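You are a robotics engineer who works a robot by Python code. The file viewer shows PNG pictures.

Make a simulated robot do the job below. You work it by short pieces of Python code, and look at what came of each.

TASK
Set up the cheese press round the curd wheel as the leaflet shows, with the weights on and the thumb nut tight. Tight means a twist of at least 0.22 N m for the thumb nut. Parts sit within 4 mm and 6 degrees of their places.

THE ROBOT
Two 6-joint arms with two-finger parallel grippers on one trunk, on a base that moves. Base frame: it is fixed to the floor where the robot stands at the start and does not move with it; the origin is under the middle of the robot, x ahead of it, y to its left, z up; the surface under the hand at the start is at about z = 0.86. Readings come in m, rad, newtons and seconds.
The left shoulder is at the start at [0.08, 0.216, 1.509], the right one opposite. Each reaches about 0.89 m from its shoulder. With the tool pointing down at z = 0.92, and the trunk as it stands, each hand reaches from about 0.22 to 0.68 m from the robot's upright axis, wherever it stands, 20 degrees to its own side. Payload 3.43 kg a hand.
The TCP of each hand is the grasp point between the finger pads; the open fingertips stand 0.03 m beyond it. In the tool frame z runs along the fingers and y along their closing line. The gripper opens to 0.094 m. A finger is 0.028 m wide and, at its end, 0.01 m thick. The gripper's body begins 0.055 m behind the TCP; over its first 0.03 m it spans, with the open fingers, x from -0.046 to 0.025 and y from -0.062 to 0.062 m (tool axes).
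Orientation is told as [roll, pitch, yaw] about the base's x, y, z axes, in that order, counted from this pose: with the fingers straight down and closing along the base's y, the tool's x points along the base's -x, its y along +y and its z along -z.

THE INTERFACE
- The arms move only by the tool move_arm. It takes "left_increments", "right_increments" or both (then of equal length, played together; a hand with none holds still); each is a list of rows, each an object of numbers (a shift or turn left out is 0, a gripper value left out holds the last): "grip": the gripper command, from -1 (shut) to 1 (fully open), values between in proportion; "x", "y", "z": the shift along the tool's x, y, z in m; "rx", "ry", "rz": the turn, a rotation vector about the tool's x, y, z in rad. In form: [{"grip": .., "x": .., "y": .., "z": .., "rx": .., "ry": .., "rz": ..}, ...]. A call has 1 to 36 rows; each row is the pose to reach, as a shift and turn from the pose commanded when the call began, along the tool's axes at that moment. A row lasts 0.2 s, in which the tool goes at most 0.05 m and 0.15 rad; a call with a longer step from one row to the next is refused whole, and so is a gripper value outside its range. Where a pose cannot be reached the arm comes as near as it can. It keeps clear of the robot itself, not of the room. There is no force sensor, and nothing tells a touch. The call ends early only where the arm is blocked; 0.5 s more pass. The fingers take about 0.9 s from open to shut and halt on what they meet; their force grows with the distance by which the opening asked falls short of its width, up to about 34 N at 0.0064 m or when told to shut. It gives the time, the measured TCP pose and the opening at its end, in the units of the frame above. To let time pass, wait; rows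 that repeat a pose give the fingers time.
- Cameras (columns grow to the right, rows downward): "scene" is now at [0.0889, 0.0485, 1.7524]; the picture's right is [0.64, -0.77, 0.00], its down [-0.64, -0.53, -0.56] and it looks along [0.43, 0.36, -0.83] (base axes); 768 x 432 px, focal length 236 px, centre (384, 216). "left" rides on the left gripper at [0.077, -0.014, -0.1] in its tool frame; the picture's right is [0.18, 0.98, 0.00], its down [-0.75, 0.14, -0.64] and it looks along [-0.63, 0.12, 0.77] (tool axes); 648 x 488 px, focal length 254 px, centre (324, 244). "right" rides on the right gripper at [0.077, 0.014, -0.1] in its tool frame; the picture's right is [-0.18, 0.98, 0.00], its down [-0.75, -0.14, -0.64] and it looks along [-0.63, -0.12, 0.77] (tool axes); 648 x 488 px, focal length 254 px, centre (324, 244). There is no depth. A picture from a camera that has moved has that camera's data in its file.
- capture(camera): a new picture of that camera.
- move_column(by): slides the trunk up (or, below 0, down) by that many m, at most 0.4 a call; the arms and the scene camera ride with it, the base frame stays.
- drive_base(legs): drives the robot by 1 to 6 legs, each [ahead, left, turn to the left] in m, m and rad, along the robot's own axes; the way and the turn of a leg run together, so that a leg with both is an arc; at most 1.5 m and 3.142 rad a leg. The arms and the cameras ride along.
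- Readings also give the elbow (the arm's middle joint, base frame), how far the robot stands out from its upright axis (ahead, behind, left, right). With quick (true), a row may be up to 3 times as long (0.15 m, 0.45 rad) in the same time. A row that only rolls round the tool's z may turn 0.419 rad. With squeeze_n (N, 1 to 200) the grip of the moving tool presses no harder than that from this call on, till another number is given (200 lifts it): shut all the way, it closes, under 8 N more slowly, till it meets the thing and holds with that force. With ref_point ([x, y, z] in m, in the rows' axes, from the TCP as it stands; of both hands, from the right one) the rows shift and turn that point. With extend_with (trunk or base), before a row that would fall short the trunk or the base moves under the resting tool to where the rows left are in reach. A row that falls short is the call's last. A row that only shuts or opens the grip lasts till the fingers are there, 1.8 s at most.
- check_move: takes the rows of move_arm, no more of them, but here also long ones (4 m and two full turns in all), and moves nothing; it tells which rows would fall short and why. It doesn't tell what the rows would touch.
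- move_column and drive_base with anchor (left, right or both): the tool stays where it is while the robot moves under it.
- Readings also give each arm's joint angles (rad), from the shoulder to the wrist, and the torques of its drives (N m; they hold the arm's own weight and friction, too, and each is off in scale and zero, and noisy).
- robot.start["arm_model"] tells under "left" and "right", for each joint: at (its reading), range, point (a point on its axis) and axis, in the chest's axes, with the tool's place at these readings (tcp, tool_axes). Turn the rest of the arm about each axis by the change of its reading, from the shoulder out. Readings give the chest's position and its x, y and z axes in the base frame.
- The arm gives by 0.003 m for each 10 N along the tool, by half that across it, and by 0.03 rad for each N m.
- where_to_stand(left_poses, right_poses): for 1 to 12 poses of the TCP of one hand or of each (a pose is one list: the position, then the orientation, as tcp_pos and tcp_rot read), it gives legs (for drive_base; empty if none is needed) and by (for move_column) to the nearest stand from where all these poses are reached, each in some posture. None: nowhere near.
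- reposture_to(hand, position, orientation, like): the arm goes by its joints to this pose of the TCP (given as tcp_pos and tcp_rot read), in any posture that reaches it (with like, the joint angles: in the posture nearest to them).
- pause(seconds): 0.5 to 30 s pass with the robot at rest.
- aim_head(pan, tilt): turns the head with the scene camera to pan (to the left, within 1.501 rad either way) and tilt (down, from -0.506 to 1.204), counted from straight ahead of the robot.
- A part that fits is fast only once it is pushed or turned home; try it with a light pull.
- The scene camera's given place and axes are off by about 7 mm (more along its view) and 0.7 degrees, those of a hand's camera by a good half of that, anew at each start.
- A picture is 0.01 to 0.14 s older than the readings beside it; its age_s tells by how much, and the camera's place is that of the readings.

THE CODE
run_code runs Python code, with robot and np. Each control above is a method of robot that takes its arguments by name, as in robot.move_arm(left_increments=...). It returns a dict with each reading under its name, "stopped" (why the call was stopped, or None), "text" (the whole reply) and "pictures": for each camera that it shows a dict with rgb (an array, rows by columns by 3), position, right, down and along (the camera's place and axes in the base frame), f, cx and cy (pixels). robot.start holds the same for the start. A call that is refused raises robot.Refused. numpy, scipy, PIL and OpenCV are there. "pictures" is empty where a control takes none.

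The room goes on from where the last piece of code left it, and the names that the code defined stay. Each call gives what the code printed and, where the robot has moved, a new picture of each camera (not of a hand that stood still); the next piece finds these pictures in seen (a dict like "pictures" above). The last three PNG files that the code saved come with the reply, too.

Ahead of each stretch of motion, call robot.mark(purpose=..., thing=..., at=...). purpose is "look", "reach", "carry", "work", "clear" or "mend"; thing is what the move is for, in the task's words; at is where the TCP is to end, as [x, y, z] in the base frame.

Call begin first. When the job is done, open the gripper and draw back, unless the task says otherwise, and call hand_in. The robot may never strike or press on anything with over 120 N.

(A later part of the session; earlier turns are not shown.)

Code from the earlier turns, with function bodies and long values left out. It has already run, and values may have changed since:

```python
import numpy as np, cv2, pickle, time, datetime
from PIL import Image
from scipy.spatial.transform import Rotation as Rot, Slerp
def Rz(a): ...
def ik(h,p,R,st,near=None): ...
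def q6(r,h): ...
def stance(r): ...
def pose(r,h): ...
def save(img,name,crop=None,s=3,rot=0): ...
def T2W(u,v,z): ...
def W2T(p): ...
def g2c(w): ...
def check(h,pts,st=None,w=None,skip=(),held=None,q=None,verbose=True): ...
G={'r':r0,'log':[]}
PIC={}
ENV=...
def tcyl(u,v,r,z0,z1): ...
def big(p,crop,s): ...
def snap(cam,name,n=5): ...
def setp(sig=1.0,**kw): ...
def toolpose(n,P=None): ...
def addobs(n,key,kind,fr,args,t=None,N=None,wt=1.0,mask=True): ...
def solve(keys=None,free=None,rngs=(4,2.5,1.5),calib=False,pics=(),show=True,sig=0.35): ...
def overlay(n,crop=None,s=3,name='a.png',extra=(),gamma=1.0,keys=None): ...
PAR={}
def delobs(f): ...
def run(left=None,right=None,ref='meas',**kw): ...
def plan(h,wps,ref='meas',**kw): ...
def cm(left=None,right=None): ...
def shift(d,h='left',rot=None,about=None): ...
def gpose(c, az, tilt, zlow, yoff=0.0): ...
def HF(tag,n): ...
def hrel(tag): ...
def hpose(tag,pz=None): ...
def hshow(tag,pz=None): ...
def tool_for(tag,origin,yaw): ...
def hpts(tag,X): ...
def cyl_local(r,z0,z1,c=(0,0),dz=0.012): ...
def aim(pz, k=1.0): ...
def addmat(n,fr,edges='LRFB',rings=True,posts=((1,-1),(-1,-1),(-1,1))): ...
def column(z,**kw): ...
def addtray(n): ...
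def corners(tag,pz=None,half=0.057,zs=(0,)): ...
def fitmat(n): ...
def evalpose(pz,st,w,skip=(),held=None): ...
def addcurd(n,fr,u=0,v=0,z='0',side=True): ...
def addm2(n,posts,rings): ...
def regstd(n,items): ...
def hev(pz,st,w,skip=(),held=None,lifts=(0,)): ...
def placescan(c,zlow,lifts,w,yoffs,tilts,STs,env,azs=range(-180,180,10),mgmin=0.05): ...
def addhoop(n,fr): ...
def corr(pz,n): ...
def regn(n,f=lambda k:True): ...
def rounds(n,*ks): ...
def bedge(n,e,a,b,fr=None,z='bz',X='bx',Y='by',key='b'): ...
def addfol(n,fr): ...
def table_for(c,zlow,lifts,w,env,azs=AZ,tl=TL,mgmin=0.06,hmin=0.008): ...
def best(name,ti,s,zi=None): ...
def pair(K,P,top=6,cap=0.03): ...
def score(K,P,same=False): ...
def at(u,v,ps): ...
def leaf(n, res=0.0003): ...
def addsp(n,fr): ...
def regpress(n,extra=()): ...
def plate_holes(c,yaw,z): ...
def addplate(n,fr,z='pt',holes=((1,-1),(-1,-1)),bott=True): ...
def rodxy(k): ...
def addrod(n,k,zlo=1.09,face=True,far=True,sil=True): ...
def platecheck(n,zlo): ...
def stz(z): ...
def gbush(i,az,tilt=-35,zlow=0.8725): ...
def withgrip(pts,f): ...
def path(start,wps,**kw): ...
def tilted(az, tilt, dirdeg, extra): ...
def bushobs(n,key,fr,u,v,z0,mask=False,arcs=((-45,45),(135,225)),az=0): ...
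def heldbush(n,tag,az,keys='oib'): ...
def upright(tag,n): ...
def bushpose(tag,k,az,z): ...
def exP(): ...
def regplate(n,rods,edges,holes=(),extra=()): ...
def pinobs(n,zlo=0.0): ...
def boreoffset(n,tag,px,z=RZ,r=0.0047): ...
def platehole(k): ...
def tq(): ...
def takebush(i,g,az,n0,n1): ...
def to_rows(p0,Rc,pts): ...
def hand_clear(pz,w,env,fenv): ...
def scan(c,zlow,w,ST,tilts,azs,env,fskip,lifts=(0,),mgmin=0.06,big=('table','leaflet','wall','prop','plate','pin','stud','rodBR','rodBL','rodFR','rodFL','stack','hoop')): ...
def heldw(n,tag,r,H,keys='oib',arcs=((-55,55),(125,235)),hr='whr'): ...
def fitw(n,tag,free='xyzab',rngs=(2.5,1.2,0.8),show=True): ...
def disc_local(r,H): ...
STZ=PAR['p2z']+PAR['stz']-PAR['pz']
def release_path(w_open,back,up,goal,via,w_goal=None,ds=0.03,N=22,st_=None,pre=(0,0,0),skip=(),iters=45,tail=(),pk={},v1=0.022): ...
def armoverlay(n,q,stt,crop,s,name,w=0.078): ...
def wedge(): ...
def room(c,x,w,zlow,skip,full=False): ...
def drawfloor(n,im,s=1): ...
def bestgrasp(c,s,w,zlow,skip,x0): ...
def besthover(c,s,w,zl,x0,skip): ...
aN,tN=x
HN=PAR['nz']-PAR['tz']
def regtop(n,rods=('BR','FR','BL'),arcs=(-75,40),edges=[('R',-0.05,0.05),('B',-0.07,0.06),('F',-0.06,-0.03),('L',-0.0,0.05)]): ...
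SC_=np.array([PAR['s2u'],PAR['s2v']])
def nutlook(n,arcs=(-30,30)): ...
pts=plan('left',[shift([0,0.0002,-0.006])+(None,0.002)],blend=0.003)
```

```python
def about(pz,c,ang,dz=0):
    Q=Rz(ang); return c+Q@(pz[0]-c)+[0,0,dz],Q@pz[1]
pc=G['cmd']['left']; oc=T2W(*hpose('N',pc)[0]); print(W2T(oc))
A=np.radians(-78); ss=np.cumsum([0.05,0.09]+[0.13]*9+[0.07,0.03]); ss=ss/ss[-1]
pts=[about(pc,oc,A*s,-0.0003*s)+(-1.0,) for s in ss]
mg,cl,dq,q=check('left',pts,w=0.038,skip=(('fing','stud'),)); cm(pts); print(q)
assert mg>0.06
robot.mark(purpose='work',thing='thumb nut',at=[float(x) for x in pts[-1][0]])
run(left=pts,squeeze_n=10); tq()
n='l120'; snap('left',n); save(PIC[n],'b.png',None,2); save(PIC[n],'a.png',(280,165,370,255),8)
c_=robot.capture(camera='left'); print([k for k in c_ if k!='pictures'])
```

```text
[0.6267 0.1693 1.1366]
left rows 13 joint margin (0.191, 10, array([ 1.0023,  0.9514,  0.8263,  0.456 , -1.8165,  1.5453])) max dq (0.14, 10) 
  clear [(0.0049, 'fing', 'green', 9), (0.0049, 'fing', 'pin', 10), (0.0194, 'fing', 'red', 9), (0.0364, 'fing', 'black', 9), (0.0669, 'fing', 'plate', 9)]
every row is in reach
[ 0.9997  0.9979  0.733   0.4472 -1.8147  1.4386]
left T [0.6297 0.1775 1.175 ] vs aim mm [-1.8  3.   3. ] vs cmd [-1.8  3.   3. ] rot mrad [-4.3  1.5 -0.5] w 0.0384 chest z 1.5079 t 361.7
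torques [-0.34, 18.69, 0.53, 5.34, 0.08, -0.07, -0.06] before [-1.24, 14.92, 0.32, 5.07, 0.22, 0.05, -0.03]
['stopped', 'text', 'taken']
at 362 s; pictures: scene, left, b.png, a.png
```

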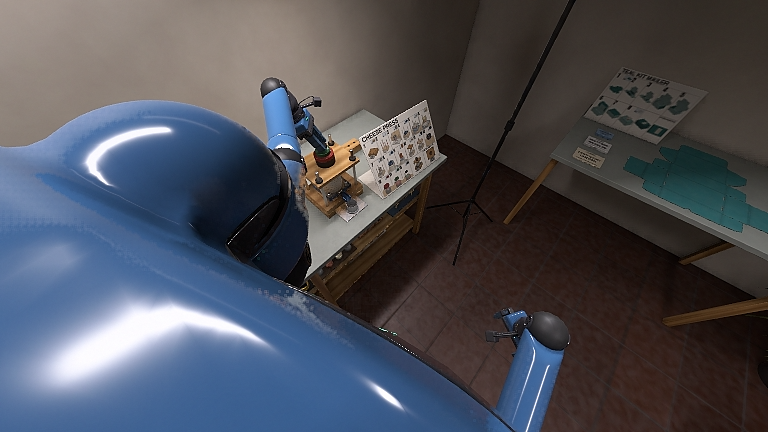

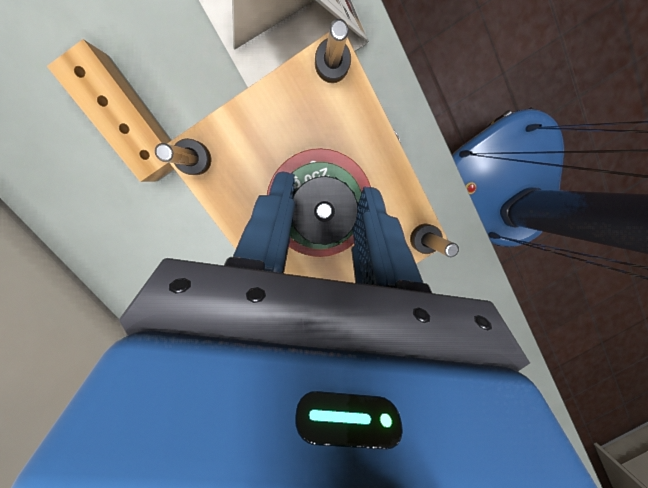

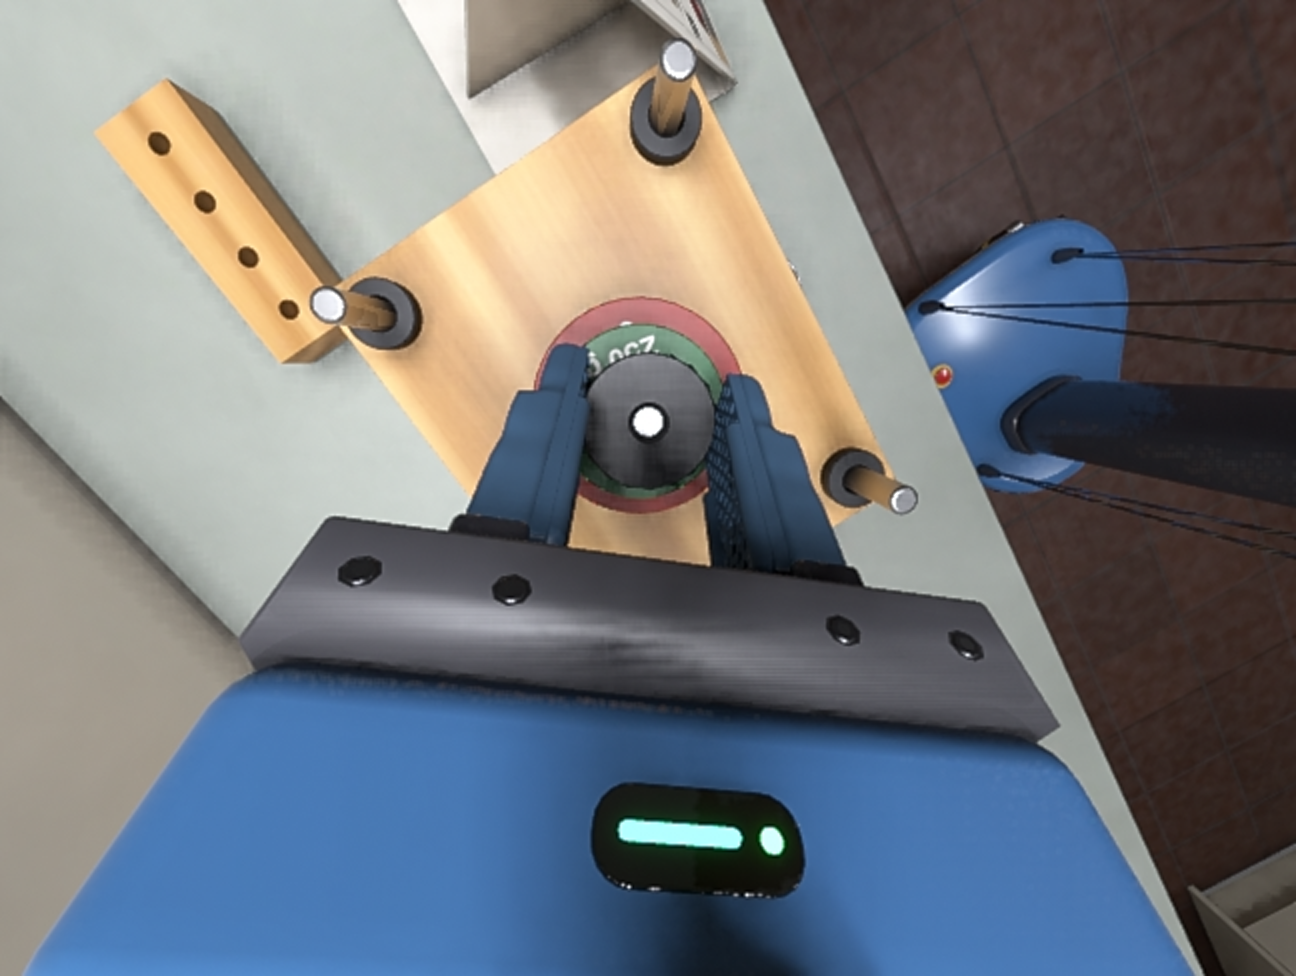

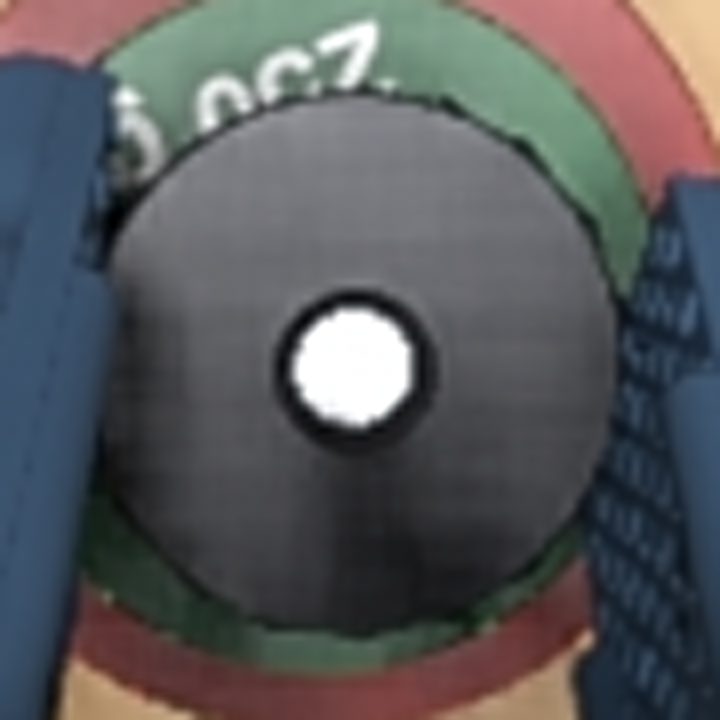

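```python
ED=[('R',-0.05,0.05),('B',-0.07,0.0),('F',-0.07,0.07)]
regtop(n,rods=('BR','FR','FL'),arcs=(-30,30),edges=ED); hshow('N',n); overlay(n,(140,10,480,300),3,'b.png')
p_,R_=toolpose(n); pm,Rm=pose(G['r'],'left'); print('registered - cmd',W2T(p_-G['cmd']['left'][0])*1000,'rot',W2T(Rot.from_matrix(R_@G['cmd']['left'][1].T).as_rotvec())*1000)
sT=stance(G['r']); sT[3]=1.508
for az in (120,125,130,135): print(az,ik('left',*gpose(SC_,az,0,1.1425),sT))
```

```text
registered l120 250 edges, med 0.31 [0.7, -0.6, 1.2, 4.7, -1.2, -0.5] bad ['r2b']
N origin [0.6254 0.1716 1.1405] axis lean (u,v) mrad [-1.7 -2.2] yaw 0.8509
registered - cmd [-1.3517  2.2133  4.1991] rot [ 0.333  -2.1132 -0.4869]
120 (array([ 0.8534,  0.925 ,  0.9436,  0.    , -1.8686,  2.7336]), np.float64(0.1385466590572646))
125 (array([ 0.8534,  0.925 ,  0.9436,  0.    , -1.8686,  2.8208]), np.float64(0.1385466590572646))
130 (array([ 0.8534,  0.925 ,  0.9436,  0.    , -1.8686,  2.9081]), np.float64(0.09387532885135919))
135 (array([ 0.8534,  0.925 ,  0.9436,  0.    , -1.8686,  2.9954]), np.float64(0.006608866251642809))
at 362 s; pictures: b.png
```

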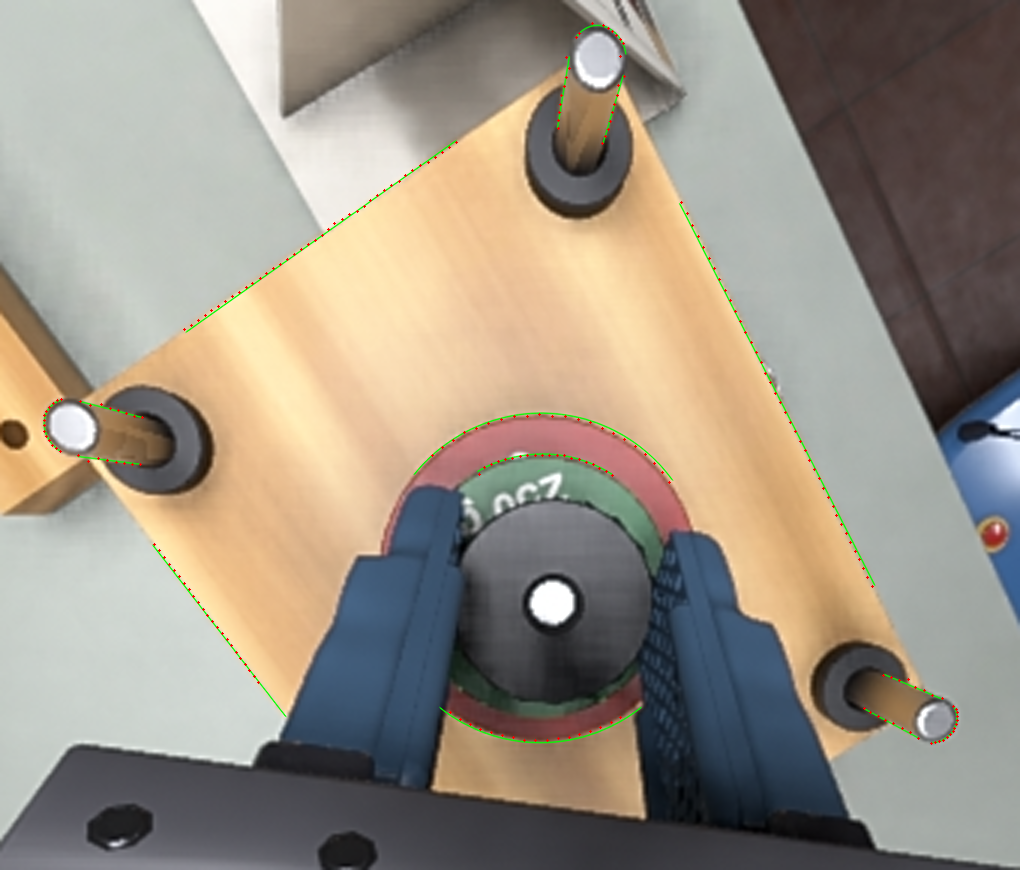

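```python
NC=np.array([0.6252,0.1716]); off=T2W(-0.0015,0.0022,0.0027)
az0=np.degrees(hpose('N',n)[2]); az1=130.5; g_=g2c(0.054)
wps=[]
for s in np.linspace(0,1,9)[1:]:
    p,R=gpose(NC,az0+(az1-az0)*s,tN*(1-s),1.1435-0.001*s); wps.append((p-off,R,None))
P=plan('left',wps,blend=0.01,wmax=0.14)
pc=G['cmd']['left']; pts=[(pc[0],pc[1],g_)]+[(p,R,g_) for p,R,g in P]
ENV['nutP']=tcyl(*NC,0.0205,1.134,1.155)
mg,cl,dq,q=check('left',[(p+off,R,g) for p,R,g in pts],skip=(('fing','stud'),)); cm(pts); print(q)
assert mg>0.06 and cl>0.004
robot.mark(purpose='reach',thing='thumb nut',at=[float(x) for x in pts[-1][0]+off])
run(left=pts); tq(); print(q6(G['r'],'left'))
n='l121'; snap('left',n); save(PIC[n],'b.png',None,2); save(PIC[n],'a.png',(260,140,390,270),6)
```

```text
left rows 14 joint margin (0.085, 13, array([ 0.8537,  0.9262,  0.9414, -0.    , -1.8676,  2.9165])) max dq (0.14, 3) 
  clear [(0.0064, 'fing', 'nutP', 0), (0.0075, 'fing', 'green', 0), (0.0182, 'fing', 'pin', 13), (0.022, 'fing', 'red', 0), (0.039, 'fing', 'black', 0)]
every row is in reach
[ 0.8537  0.9262  0.9414 -0.     -1.8676  2.9165]
left T [0.6251 0.172  1.1705] vs aim mm [-1.6  2.6  0.7] vs cmd [-1.6  2.6  0.7] rot mrad [-0.6  0.8  1.3] w 0.0544 chest z 1.5084 t 365.3
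torques [-0.81, 19.97, 0.32, 6.51, 0.02, -0.01, 0.0] before [-0.34, 18.69, 0.53, 5.34, 0.08, -0.07, -0.06]
[ 0.853  0.922  0.946  0.003 -1.866  2.916]
at 365 s; pictures: scene, left, b.png, a.png
```

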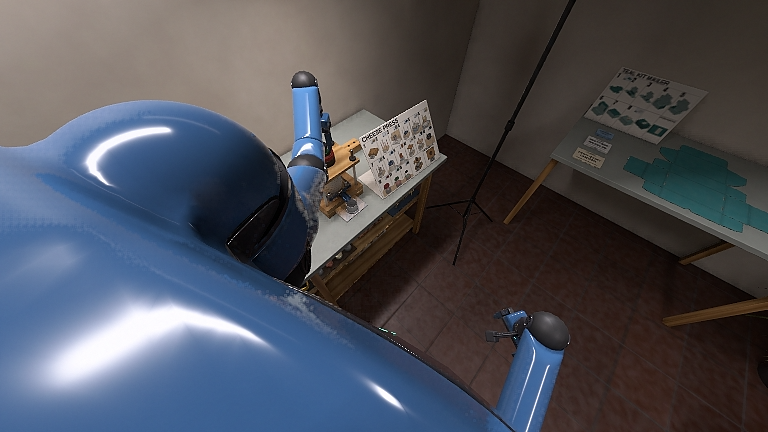

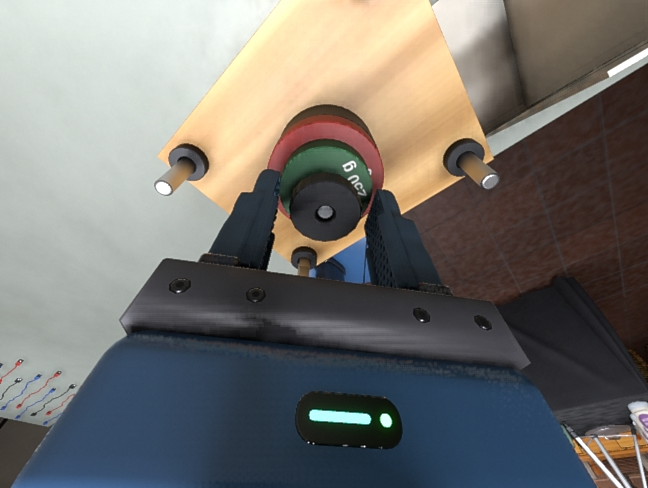

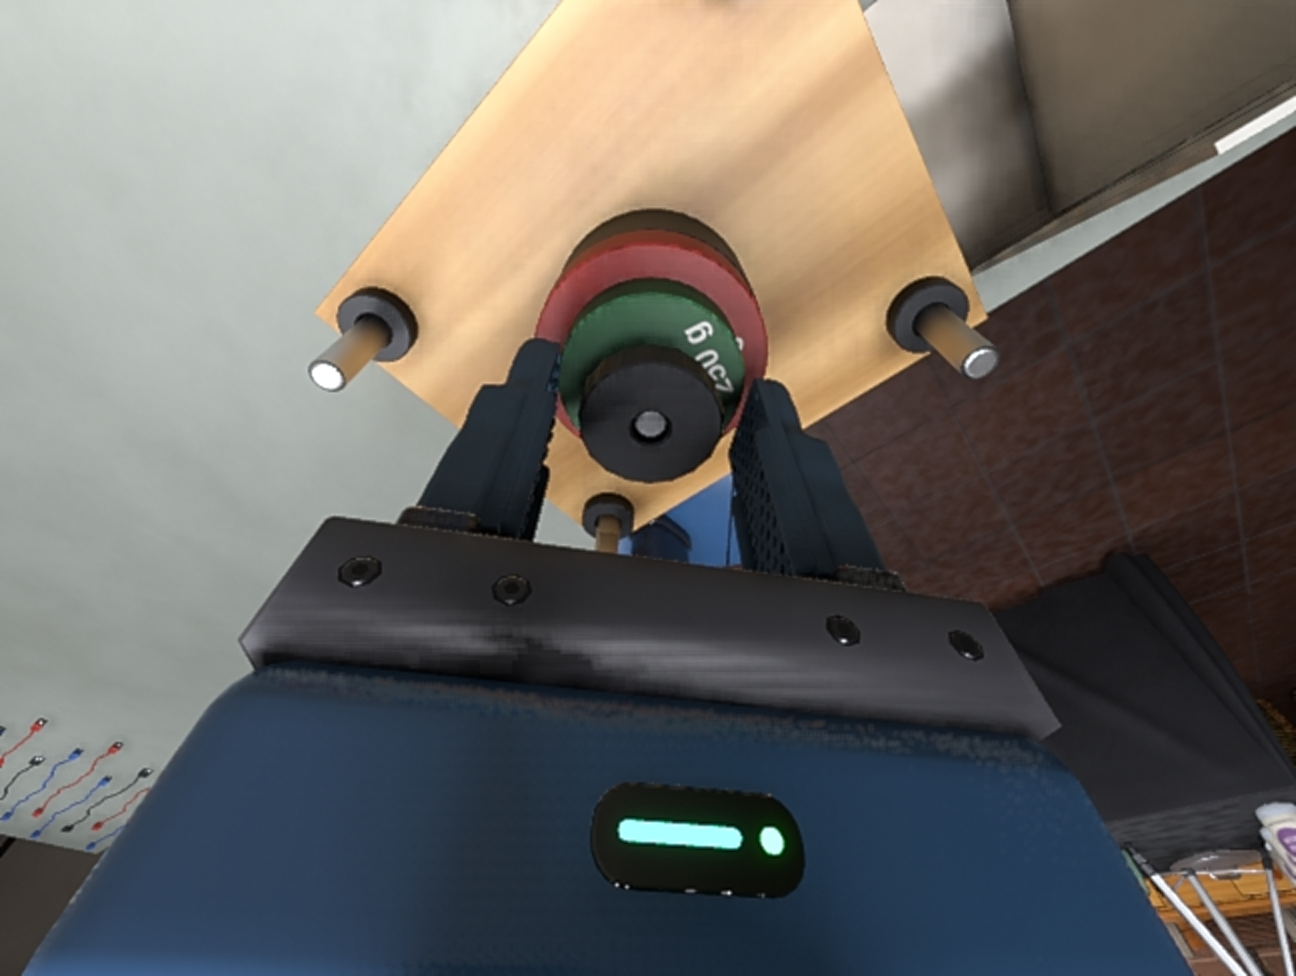

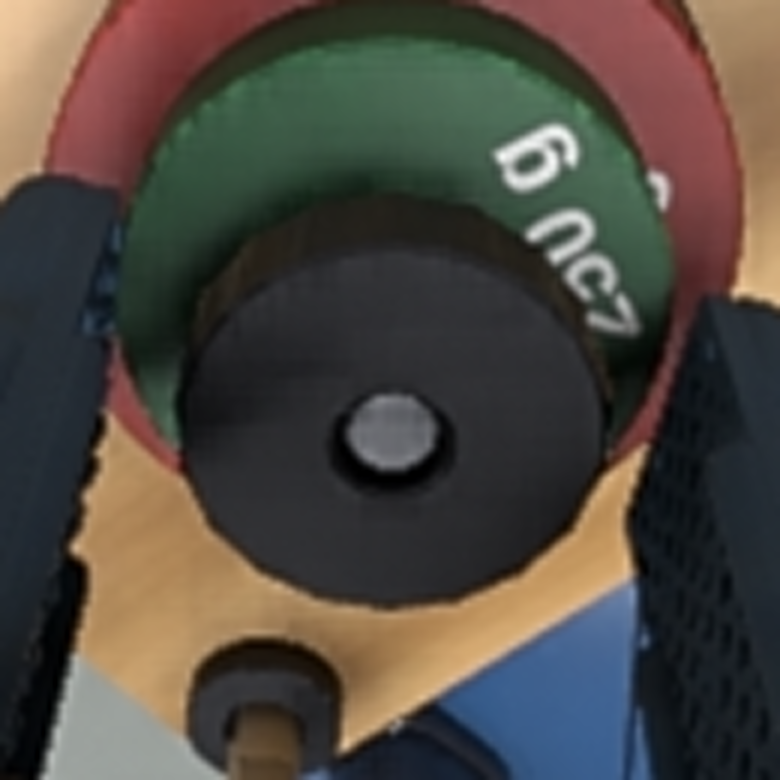

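```python
setp(g3z=(1.134,0.001),r3z=(1.119,0.001),n3z=(1.155,0.002),s3z=(STZ,0.001),cu=(0.6252,0.0006),cv=(0.1716,0.0006),n3r=(0.0201,0.0003),s4r=(0.0044,0.0004),g3r=(0.029,0.0003))
def vlook(n,rods=('BR','FR'),edges=[('R',-0.06,0.06),('B',-0.09,0.06),('F',-0.09,0.0),('L',0.02,0.06)],take=True):
    if take: snap('left',n)
    regplate(n,list(rods),edges)
    addobs(n,'g3','arc',None,('g2u','g2v','g3z','g3r'),(-60,60),N=24); addobs(n,'r3','arc',None,('r2u','r2v','r3z','redr'),(-55,55),N=24)
    addobs(n,'n3','arc',None,('cu','cv','n3z','n3r'),(125,235),N=24,mask=False); addobs(n,'n4','arc',None,('cu','cv','n3z-%f'%HN,'n3r'),(-50,50),N=20,mask=False); addobs(n,'n5','arc',None,('cu','cv','n3z','n3r'),(-50,50),N=20,mask=False,wt=0.5)
    addobs(n,'s3','circ',None,('cu','cv','s3z','s4r'),N=16,mask=False)
vlook(n,take=False)
regn(n,lambda k:k[0] in 'RP')
solve(lambda k:k[0]==n,free=['g3z','r3z','n3z','s3z','cu','cv','n3r','s4r','g3r'],pics=[n],rngs=(2.5,1.5,1))
p_,R_=toolpose(n); print('tcp',W2T(p_),'axis lean',W2T(R_[:,2])*1000,'nut centre in tool',R_.T@(T2W(PAR['cu'],PAR['cv'],PAR['n3z']-HN/2)-p_)*1000)
overlay(n,(260,95,390,255),6,'a.png',gamma=0.7); overlay(n,(140,0,520,300),3,'b.png')
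```

```text
registered l121 134 edges, med 0.36 [0.0, 0.1, 0.7, -0.5, -3.6, 2.5] bad []
edges 233 median |res| px 0.24 bad: []
cu=0.6250(0.3)  cv=0.1718(0.3)  g3r=0.0292(0.2)  g3z=1.1344(0.6)  n3r=0.0204(0.1)  n3z=1.1550(0.6)  r3z=1.1212(0.5)  s3z=1.1540(0.6)  s4r=0.0041(0.1)
tcp [0.6253 0.1718 1.1713] axis lean [   1.0142   -0.3156 -999.9994] nut centre in tool [-0.1832  0.1884 23.3584]
at 365 s; pictures: a.png, b.png
```

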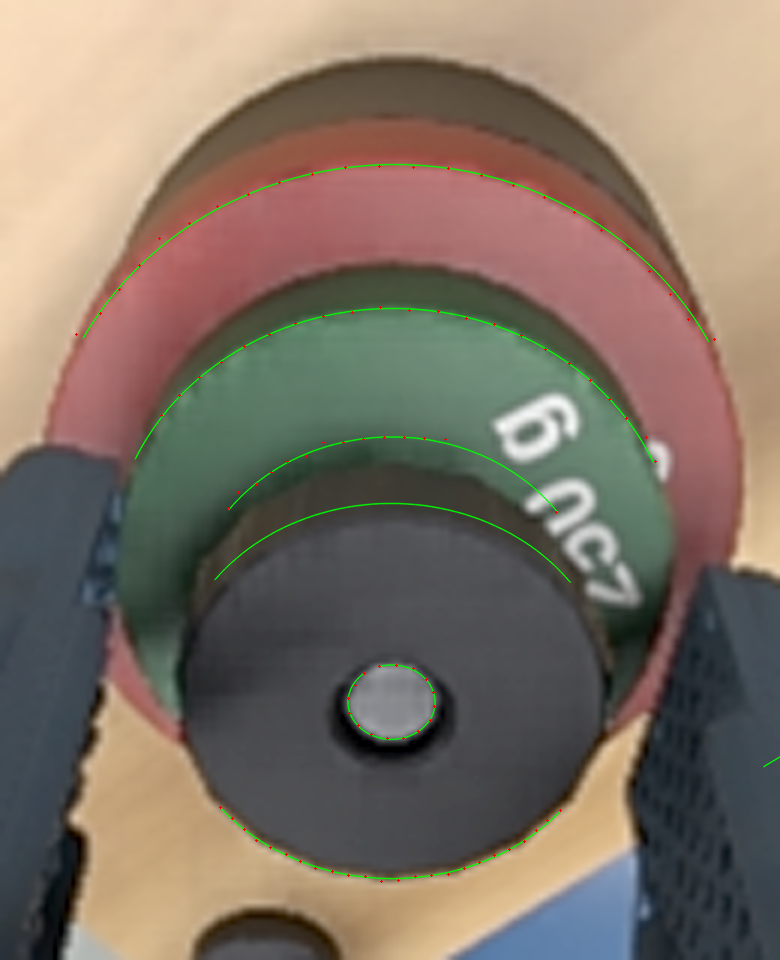

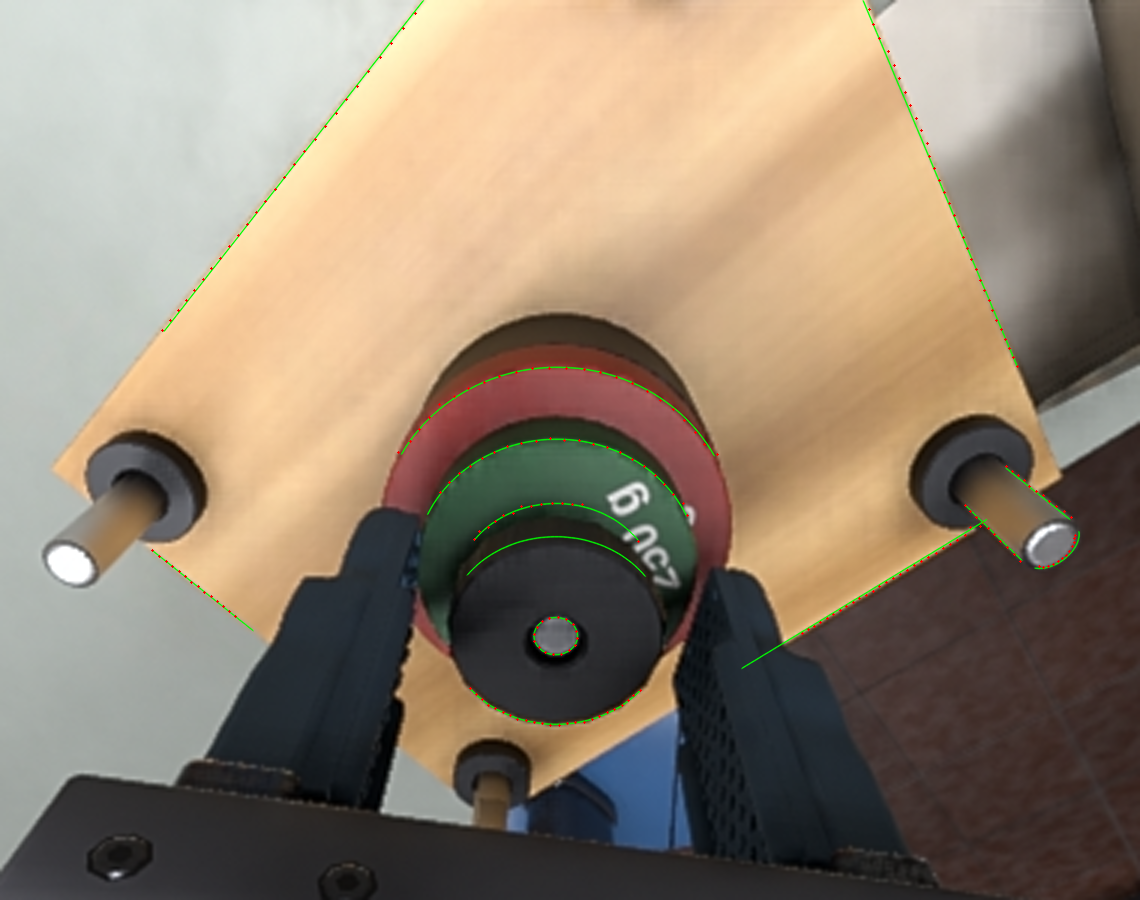

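```python
def roll(ang,dz,g,n=None,step=0.415,pre=True):
    p,R=G['cmd']['left']; n=n or int(np.ceil(abs(ang)/step))
    return ([(p,R,g)] if pre else [])+[(p+R[:,2]*dz*s,R@Rz(ang*s),g) for s in np.arange(1,n+1)/n]
pts=roll(5.81,0.0035,-1.0)
mg,cl,dq,q=check('left',[(p+T2W(-0.0015,0.0022,0.0015),R,g) for p,R,g in pts],w=0.039,skip=(('fing','stud'),'nutP'),held=np.zeros((1,3))-[0,0,0.05]); cm(pts); print(q)
assert mg>0.06 and cl>0.002
robot.mark(purpose='work',thing='thumb nut',at=[float(x) for x in T2W(0.6252,0.1717,1.168)])
try:
    run(left=pts,squeeze_n=10); tq(); print(q6(G['r'],'left'))
    n='l122'; snap('left',n); save(PIC[n],'b.png',None,2); save(PIC[n],'a.png',(260,140,390,270),6)
except robot.Refused as e: print('refused',e)
```

```text
left rows 15 joint margin (0.085, 0, array([ 0.8533,  0.9194,  0.9497,  0.    , -1.869 ,  2.9169])) max dq (0.42, 1) 
  clear [(0.0038, 'fing', 'green', 14), (0.0092, 'fing', 'pin', 14), (0.0183, 'fing', 'red', 14), (0.0353, 'fing', 'black', 14), (0.0638, 'held', 'stud', 14)]
every row is in reach
[ 0.8533  0.9168  0.9436  0.     -1.8604 -2.8931]
left T [0.6255 0.1722 1.1698] vs aim mm [-1.2  2.8  3.5] vs cmd [-1.2  2.8  3.5] rot mrad [-0.9  0.4 -0.8] w 0.0394 chest z 1.5084 t 370.0
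torques [-0.64, 18.32, 0.04, 5.75, -0.02, -0.12, -0.08] before [-0.81, 19.97, 0.32, 6.51, 0.02, -0.01, 0.0]
[ 0.853  0.92   0.942  0.    -1.862 -2.896]
at 370 s; pictures: scene, left, b.png, a.png
```

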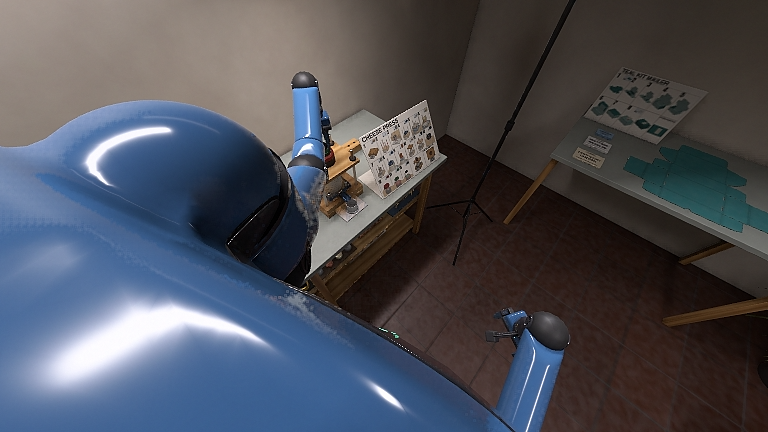

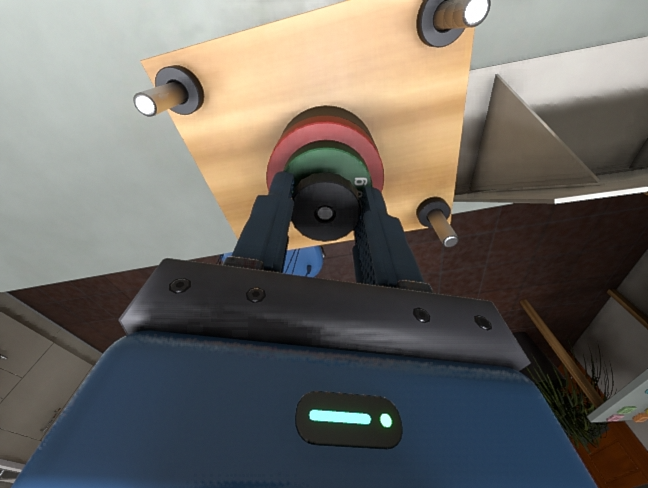

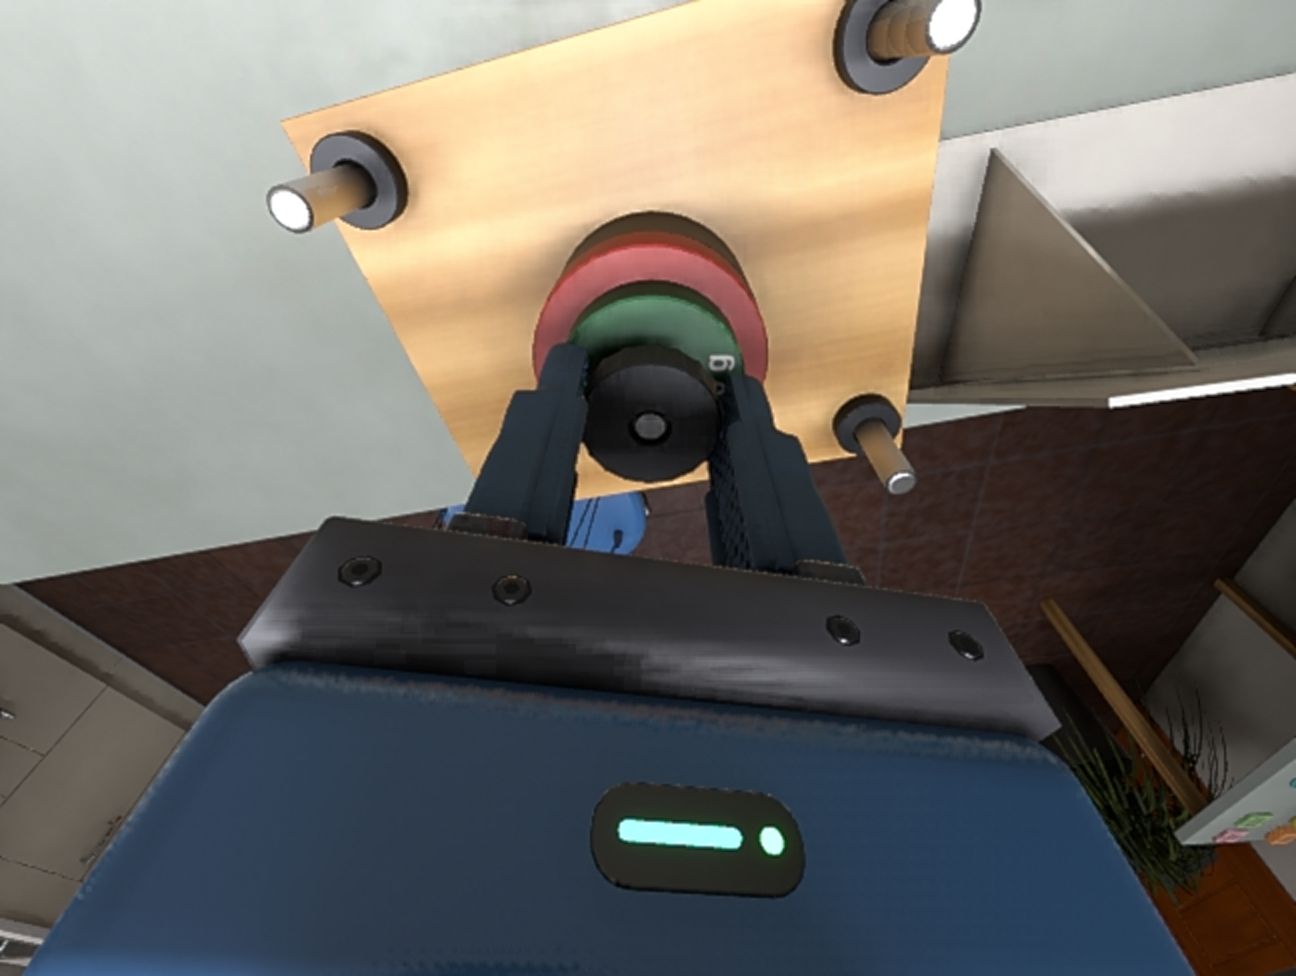

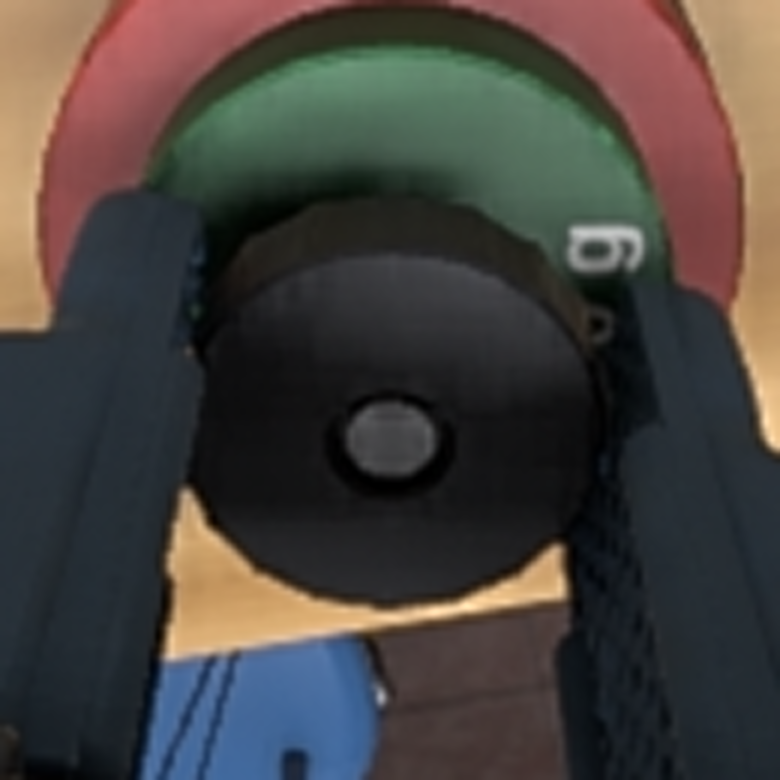

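```python
delobs(lambda k:k[0]=='l121' and k[1] in('n3','n4','n5','s3'))
setp(n3r=(0.0198,0.0004),nb2=(0.006,0.0004),nth=(0.0125,0.002))
def nfit(n,z0,rods,edges,free=(),pic=True,take=False):
    if take: snap('left',n)
    regplate(n,list(rods),edges); z=n+'nz'; setp(**{z:(z0,0.002)})
    addobs(n,'g3','arc',None,('g2u','g2v','g3z','g3r'),(-45,45),N=24); addobs(n,'r3','arc',None,('r2u','r2v','r3z','redr'),(-55,55),N=24)
    regn(n,lambda k:k[0] in 'RP' or k in('g3','r3'))
    addobs(n,'n3','arc',None,('cu','cv',z,'n3r'),(140,220),N=24,mask=False); addobs(n,'n4','arc',None,('cu','cv',z+'-nth','n3r+0.0004'),(-40,40),N=20,mask=False); addobs(n,'n5','arc',None,('cu','cv',z,'n3r'),(-45,45),N=20,mask=False)
    addobs(n,'nb','circ',None,('cu','cv',z,'nb2'),N=20,mask=False); addobs(n,'s3','circ',None,('cu','cv','s3z','s4r'),N=16,mask=False)
    solve(lambda k:k[0]==n,free=[z]+list(free),pics=[n],rngs=(1.5,1,0.8))
    print(n,'nut top %.4f, stud top %.4f, green top %.4f, tcp'%(PAR[z],PAR['s3z'],PAR['g3z']),W2T(toolpose(n)[0]))
    if pic: overlay(n,(275,135,375,250),8,'a.png',gamma=0.55)
E1=[('R',-0.06,0.06),('B',-0.09,0.06),('F',-0.09,0.0),('L',0.02,0.06)]; E2_=[('R',-0.04,0.06),('B',-0.04,0.09),('L',-0.0,0.06)]
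PAR['n3r']=0.0196
nfit('l121',1.1558,('BR','FR'),E1,pic=False); nfit('l122',1.1546,('BR','FR','BL'),E2_,pic=False)
solve(lambda k:k[0] in('l121','l122'),free=['l121nz','l122nz','n3r','nb2','nth','s3z','s4r','cu','cv','g3z','r3z'],pics=['l121','l122'],rngs=(2,1.2,0.8))
a=overlay('l121',(275,135,375,250),6,None,gamma=0.55); b_=overlay('l122',(275,135,375,250),6,None,gamma=0.55); Image.fromarray(np.hstack([a,b_])).save('a.png')
```

```text
registered l121 182 edges, med 0.29 [0.2, -0.2, 0.7, 1.7, -2.1, 1.0] bad ['RFRa']
edges 251 median |res| px 0.27 bad: [(('l121', 'PF'), 26, 0.9), (('l121', 'n4'), 6, 0.9)]
l121nz=1.1565(0.1)
l121 nut top 1.1565, stud top 1.1540, green top 1.1344, tcp [0.6255 0.1717 1.1715]
registered l122 238 edges, med 0.27 [0.2, -0.7, 0.3, 3.5, 2.0, 1.0] bad []
edges 305 median |res| px 0.29 bad: []
l122nz=1.1551(0.1)
l122 nut top 1.1551, stud top 1.1540, green top 1.1344, tcp [0.6255 0.1716 1.1702]
edges 570 median |res| px 0.21 bad: [(('l121', 'PF'), 27, 0.7)]
cu=0.6249(0.2)  cv=0.1717(0.1)  g3z=1.1347(0.2)  l121nz=1.1564(0.4)  l122nz=1.1550(0.4)  n3r=0.0194(0.1)  nb2=0.0060(0.1)  nth=0.0112(0.2)  r3z=1.1213(0.3)  s3z=1.1539(0.4)  s4r=0.0041(0.1)
at 370 s; pictures: a.png
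```

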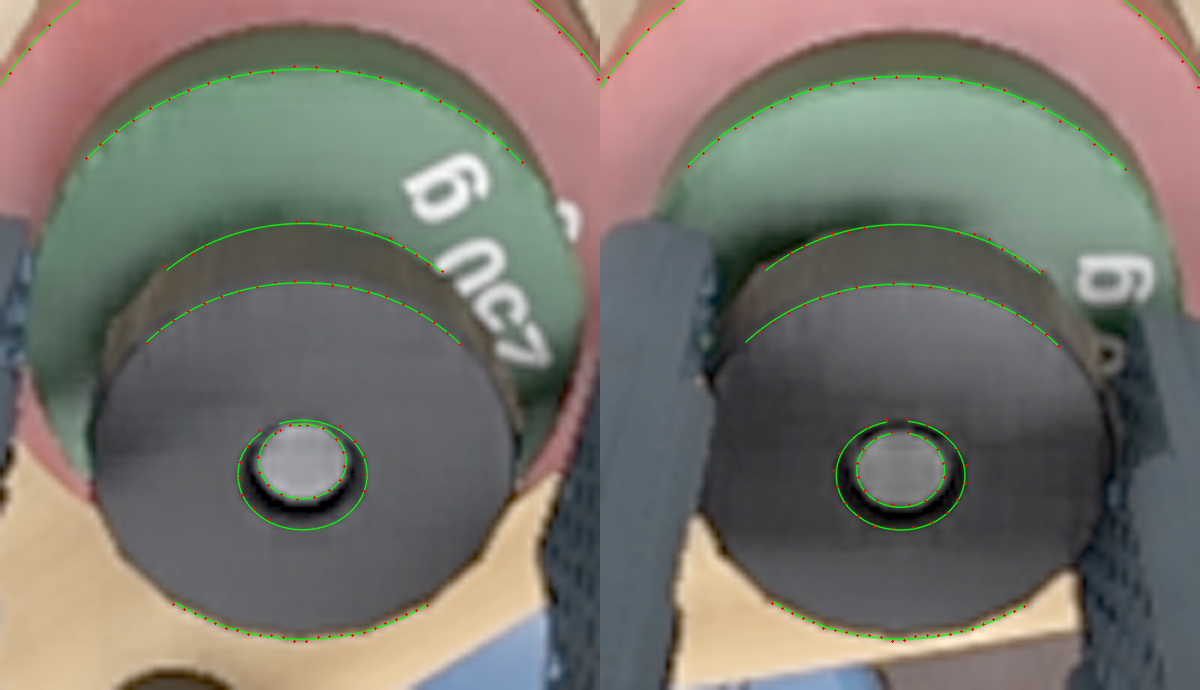

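```python
NZ=[1.1550]; KS=[122]
def cycle(ang=5.81,back=5.81,sq=10,dz=None,up=None):
    dz=ang/(2*np.pi)*0.0015 if dz is None else dz; up=dz if up is None else up
    p,R=G['cmd']['left']; go_=g2c(0.051); nb=int(np.ceil(back/0.416)); ns=int(np.ceil(ang/0.416))
    pts=[(p,R,go_)]+[(p-R[:,2]*up*s,R@Rz(-back*s),go_) for s in np.arange(1,nb+1)/nb]
    p1,R1=pts[-1][:2]; pts+=[(p1,R1,-1.0)]+[(p1+R[:,2]*dz*s,R1@Rz(ang*s),-1.0) for s in np.arange(1,ns+1)/ns]
    robot.mark(purpose='work',thing='thumb nut',at=[float(x) for x in T2W(0.6252,0.1717,1.168)])
    r=run(left=pts,squeeze_n=sq); print('  J7',q6(r,'left')[5],'torques',r['left_joint torques'])
    KS[0]+=1; n='l%d'%KS[0]; nfit(n,NZ[-1]-dz,('BR','FR','BL'),E2_,take=True); NZ.append(PAR[n+'nz']); print('  went down %.2f mm'%((NZ[-2]-NZ[-1])*1000))
    return r
r=cycle()
if abs(r['left_joint torques'][6])<0.17 and not r['stopped'] and NZ[-2]-NZ[-1]>0.001: r=cycle()
```

```text
left T [0.6258 0.1708 1.1667] vs aim mm [-0.9  1.4  0.4] vs cmd [-0.9  1.4  0.4] rot mrad [ 4.3  2.5 -4.8] w 0.039 chest z 1.5084 t 378.9
  J7 -2.896 torques [-0.57, 22.16, 0.35, 6.16, -0.01, 0.03, 0.05]
registered l123 236 edges, med 0.39 [-0.0, 0.4, 1.2, 2.6, -0.9, 0.5] bad ['PB']
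edges 296 median |res| px 0.22 bad: [(('l123', 'RBLa'), 12, 0.7)]
l123nz=1.1533(0.1)
l123 nut top 1.1533, stud top 1.1539, green top 1.1347, tcp [0.6256 0.1715 1.168 ]
  went down 1.73 mm
left T [0.6254 0.171  1.1688] vs aim mm [-1.3  1.6  2.5] vs cmd [-1.3  1.6  2.5] rot mrad [1.7 1.5 3.2] w 0.0384 chest z 1.5085 t 387.3
  J7 -2.89 torques [-0.52, 20.39, 0.36, 5.87, 0.0, -0.05, 0.15]
registered l124 233 edges, med 0.28 [-0.3, 0.4, 0.4, 2.6, -0.1, -0.3] bad ['PB']
edges 301 median |res| px 0.22 bad: []
l124nz=1.1521(0.1)
l124 nut top 1.1521, stud top 1.1539, green top 1.1347, tcp [0.6253 0.1716 1.1692]
  went down 1.15 mm
at 387 s; pictures: scene, a.png
```

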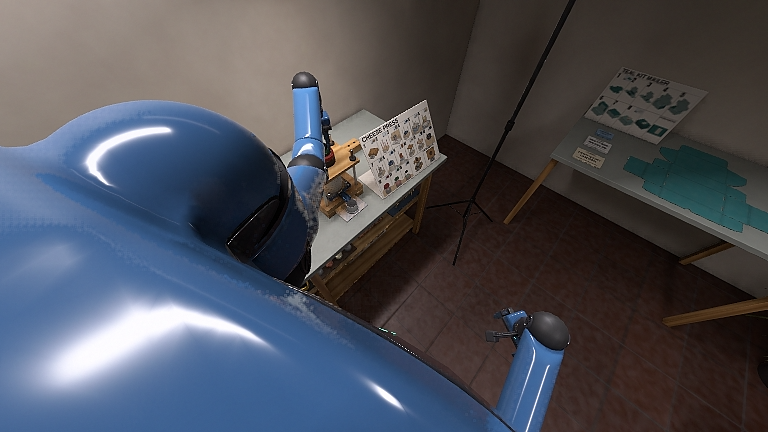

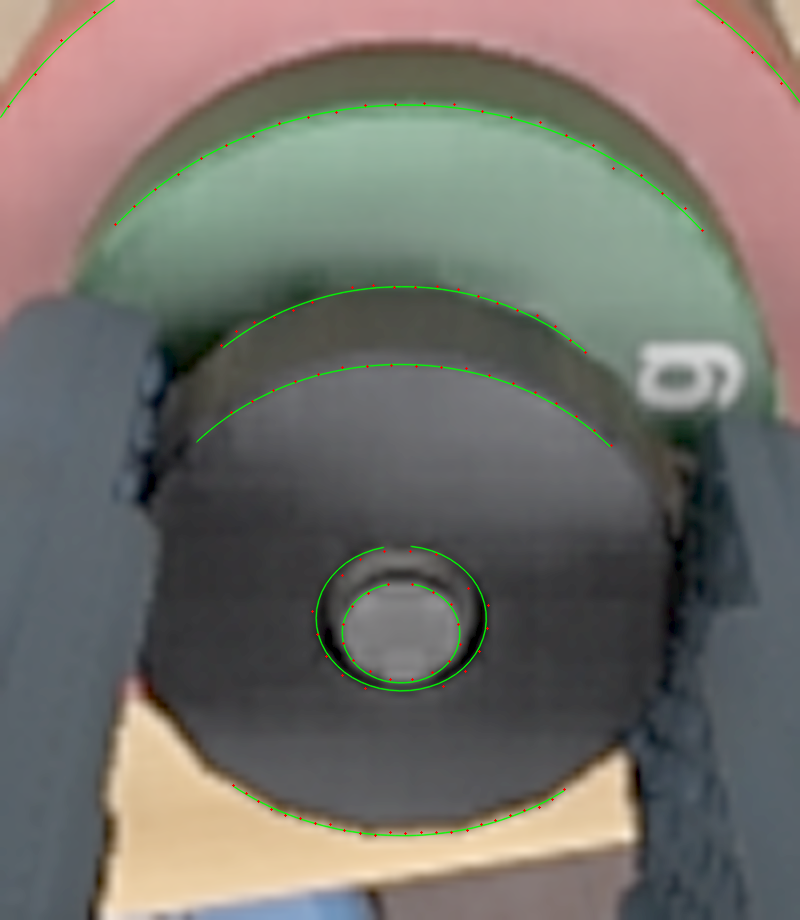

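```python
r=cycle()
if abs(r['left_joint torques'][6])<0.2 and not r['stopped'] and NZ[-2]-NZ[-1]>0.001: r=cycle()
```

```text
left T [0.6254 0.1707 1.1684] vs aim mm [-1.3  1.3  2.1] vs cmd [-1.3  1.3  2.1] rot mrad [-2.1 -2.4 -1.8] w 0.0385 chest z 1.5084 t 395.8
  J7 -2.894 torques [-0.72, 19.8, -0.02, 6.56, 0.05, -0.31, -0.08]
registered l125 241 edges, med 0.34 [0.1, 0.2, 0.2, 3.7, 4.1, 1.2] bad ['g3']
edges 309 median |res| px 0.33 bad: [(('l125', 'r3'), 23, 0.8)]
l125nz=1.1515(0.1)
l125 nut top 1.1515, stud top 1.1539, green top 1.1347, tcp [0.6257 0.1711 1.1686]
  went down 0.65 mm
at 396 s; pictures: scene, a.png
```

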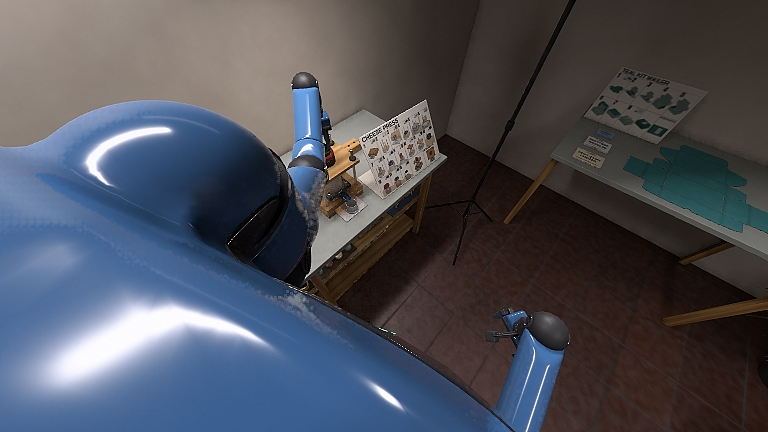

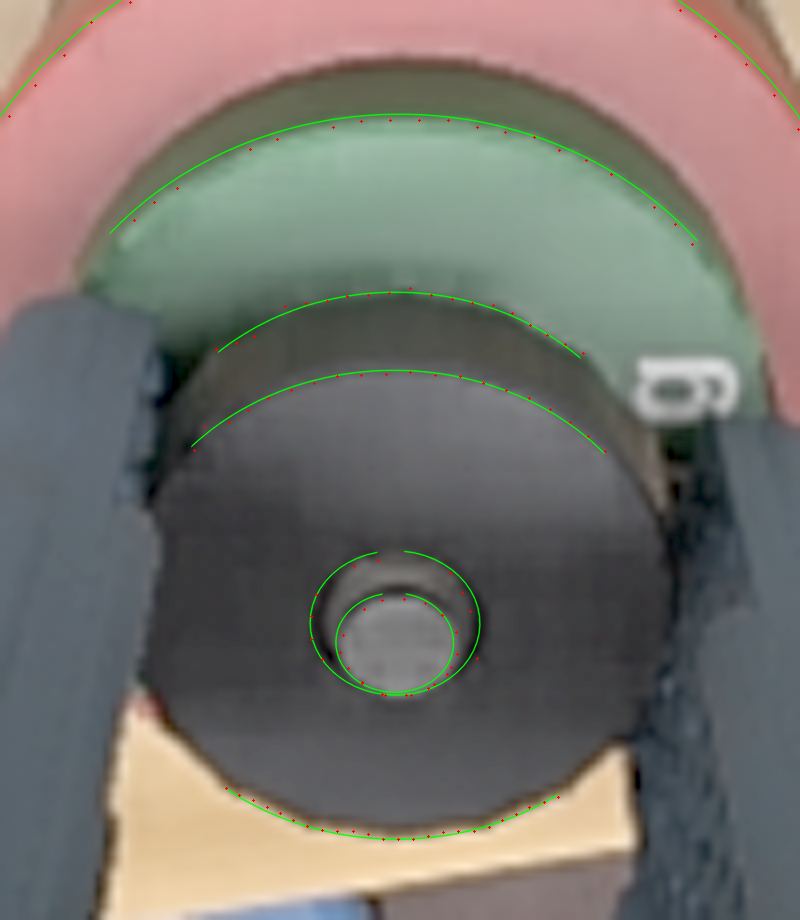

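```python
def standout(n,d0):
    k=n+'x'; z0=PAR[n+'nz']; setp(**{k+'u':(0.625,0.001),k+'v':(0.1717,0.001),k+'z':(z0,0.0004),k+'d':(d0,0.002)})
    delobs(lambda kk:kk[0]==n and kk[1][0]=='x')
    addobs(n,'x3','arc',None,(k+'u',k+'v',k+'z','n3r'),(140,220),N=24,mask=False); addobs(n,'x5','arc',None,(k+'u',k+'v',k+'z','n3r'),(-55,55),N=24,mask=False); addobs(n,'x4','arc',None,(k+'u',k+'v',k+'z-nth','n3r+0.0004'),(-40,40),N=20,mask=False)
    addobs(n,'xs','circ',None,(k+'u',k+'v',k+'z+'+k+'d','s4r'),N=20,mask=False)
    solve(lambda kk:kk[0]==n and kk[1][0]=='x',free=[k+c for c in 'uvzd'],rngs=(1.5,1,0.8),show=False); return PAR[k+'d']
SO=[standout('l%d'%i,d) for i,d in zip(range(121,126),(-0.0025,-0.001,0.0005,0.002,0.003))]; print(np.round(np.array(SO)*1000,2))
Image.fromarray(np.hstack([(255*(big(PIC['l%d'%i],(305,195,345,235),7)/255.)**0.55).astype(np.uint8) for i in range(121,126)])).save('a.png')
```

```text
[-2.38 -1.24  0.27  1.72  2.97]
at 396 s; pictures: a.png
```

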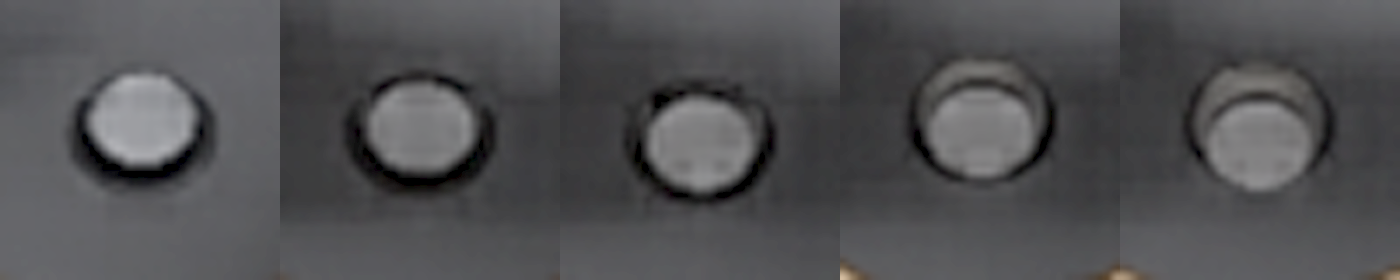

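```python
def cyc(**kw):
    r=cycle(**kw); SO.append(standout('l%d'%KS[0],SO[-1]+0.001)); print('  stand-out mm',np.round(np.array(SO)*1000,2)); return r
r=cyc()
```

```text
left T [0.6251 0.1708 1.1686] vs aim mm [-1.6  1.4  2.3] vs cmd [-1.6  1.4  2.3] rot mrad [ 2.  -3.   3.2] w 0.0393 chest z 1.5085 t 404.6
  J7 -2.89 torques [-0.89, 19.4, 0.14, 5.89, 0.07, 0.1, -0.02]
registered l126 228 edges, med 0.34 [-0.4, 0.5, 0.5, 2.3, -0.5, 0.4] bad []
edges 295 median |res| px 0.30 bad: []
l126nz=1.1505(0.1)
l126 nut top 1.1505, stud top 1.1539, green top 1.1347, tcp [0.6249 0.1716 1.1691]
  went down 0.98 mm
  stand-out mm [-2.38 -1.24  0.27  1.72  2.97  3.27]
at 405 s; pictures: scene, a.png
```

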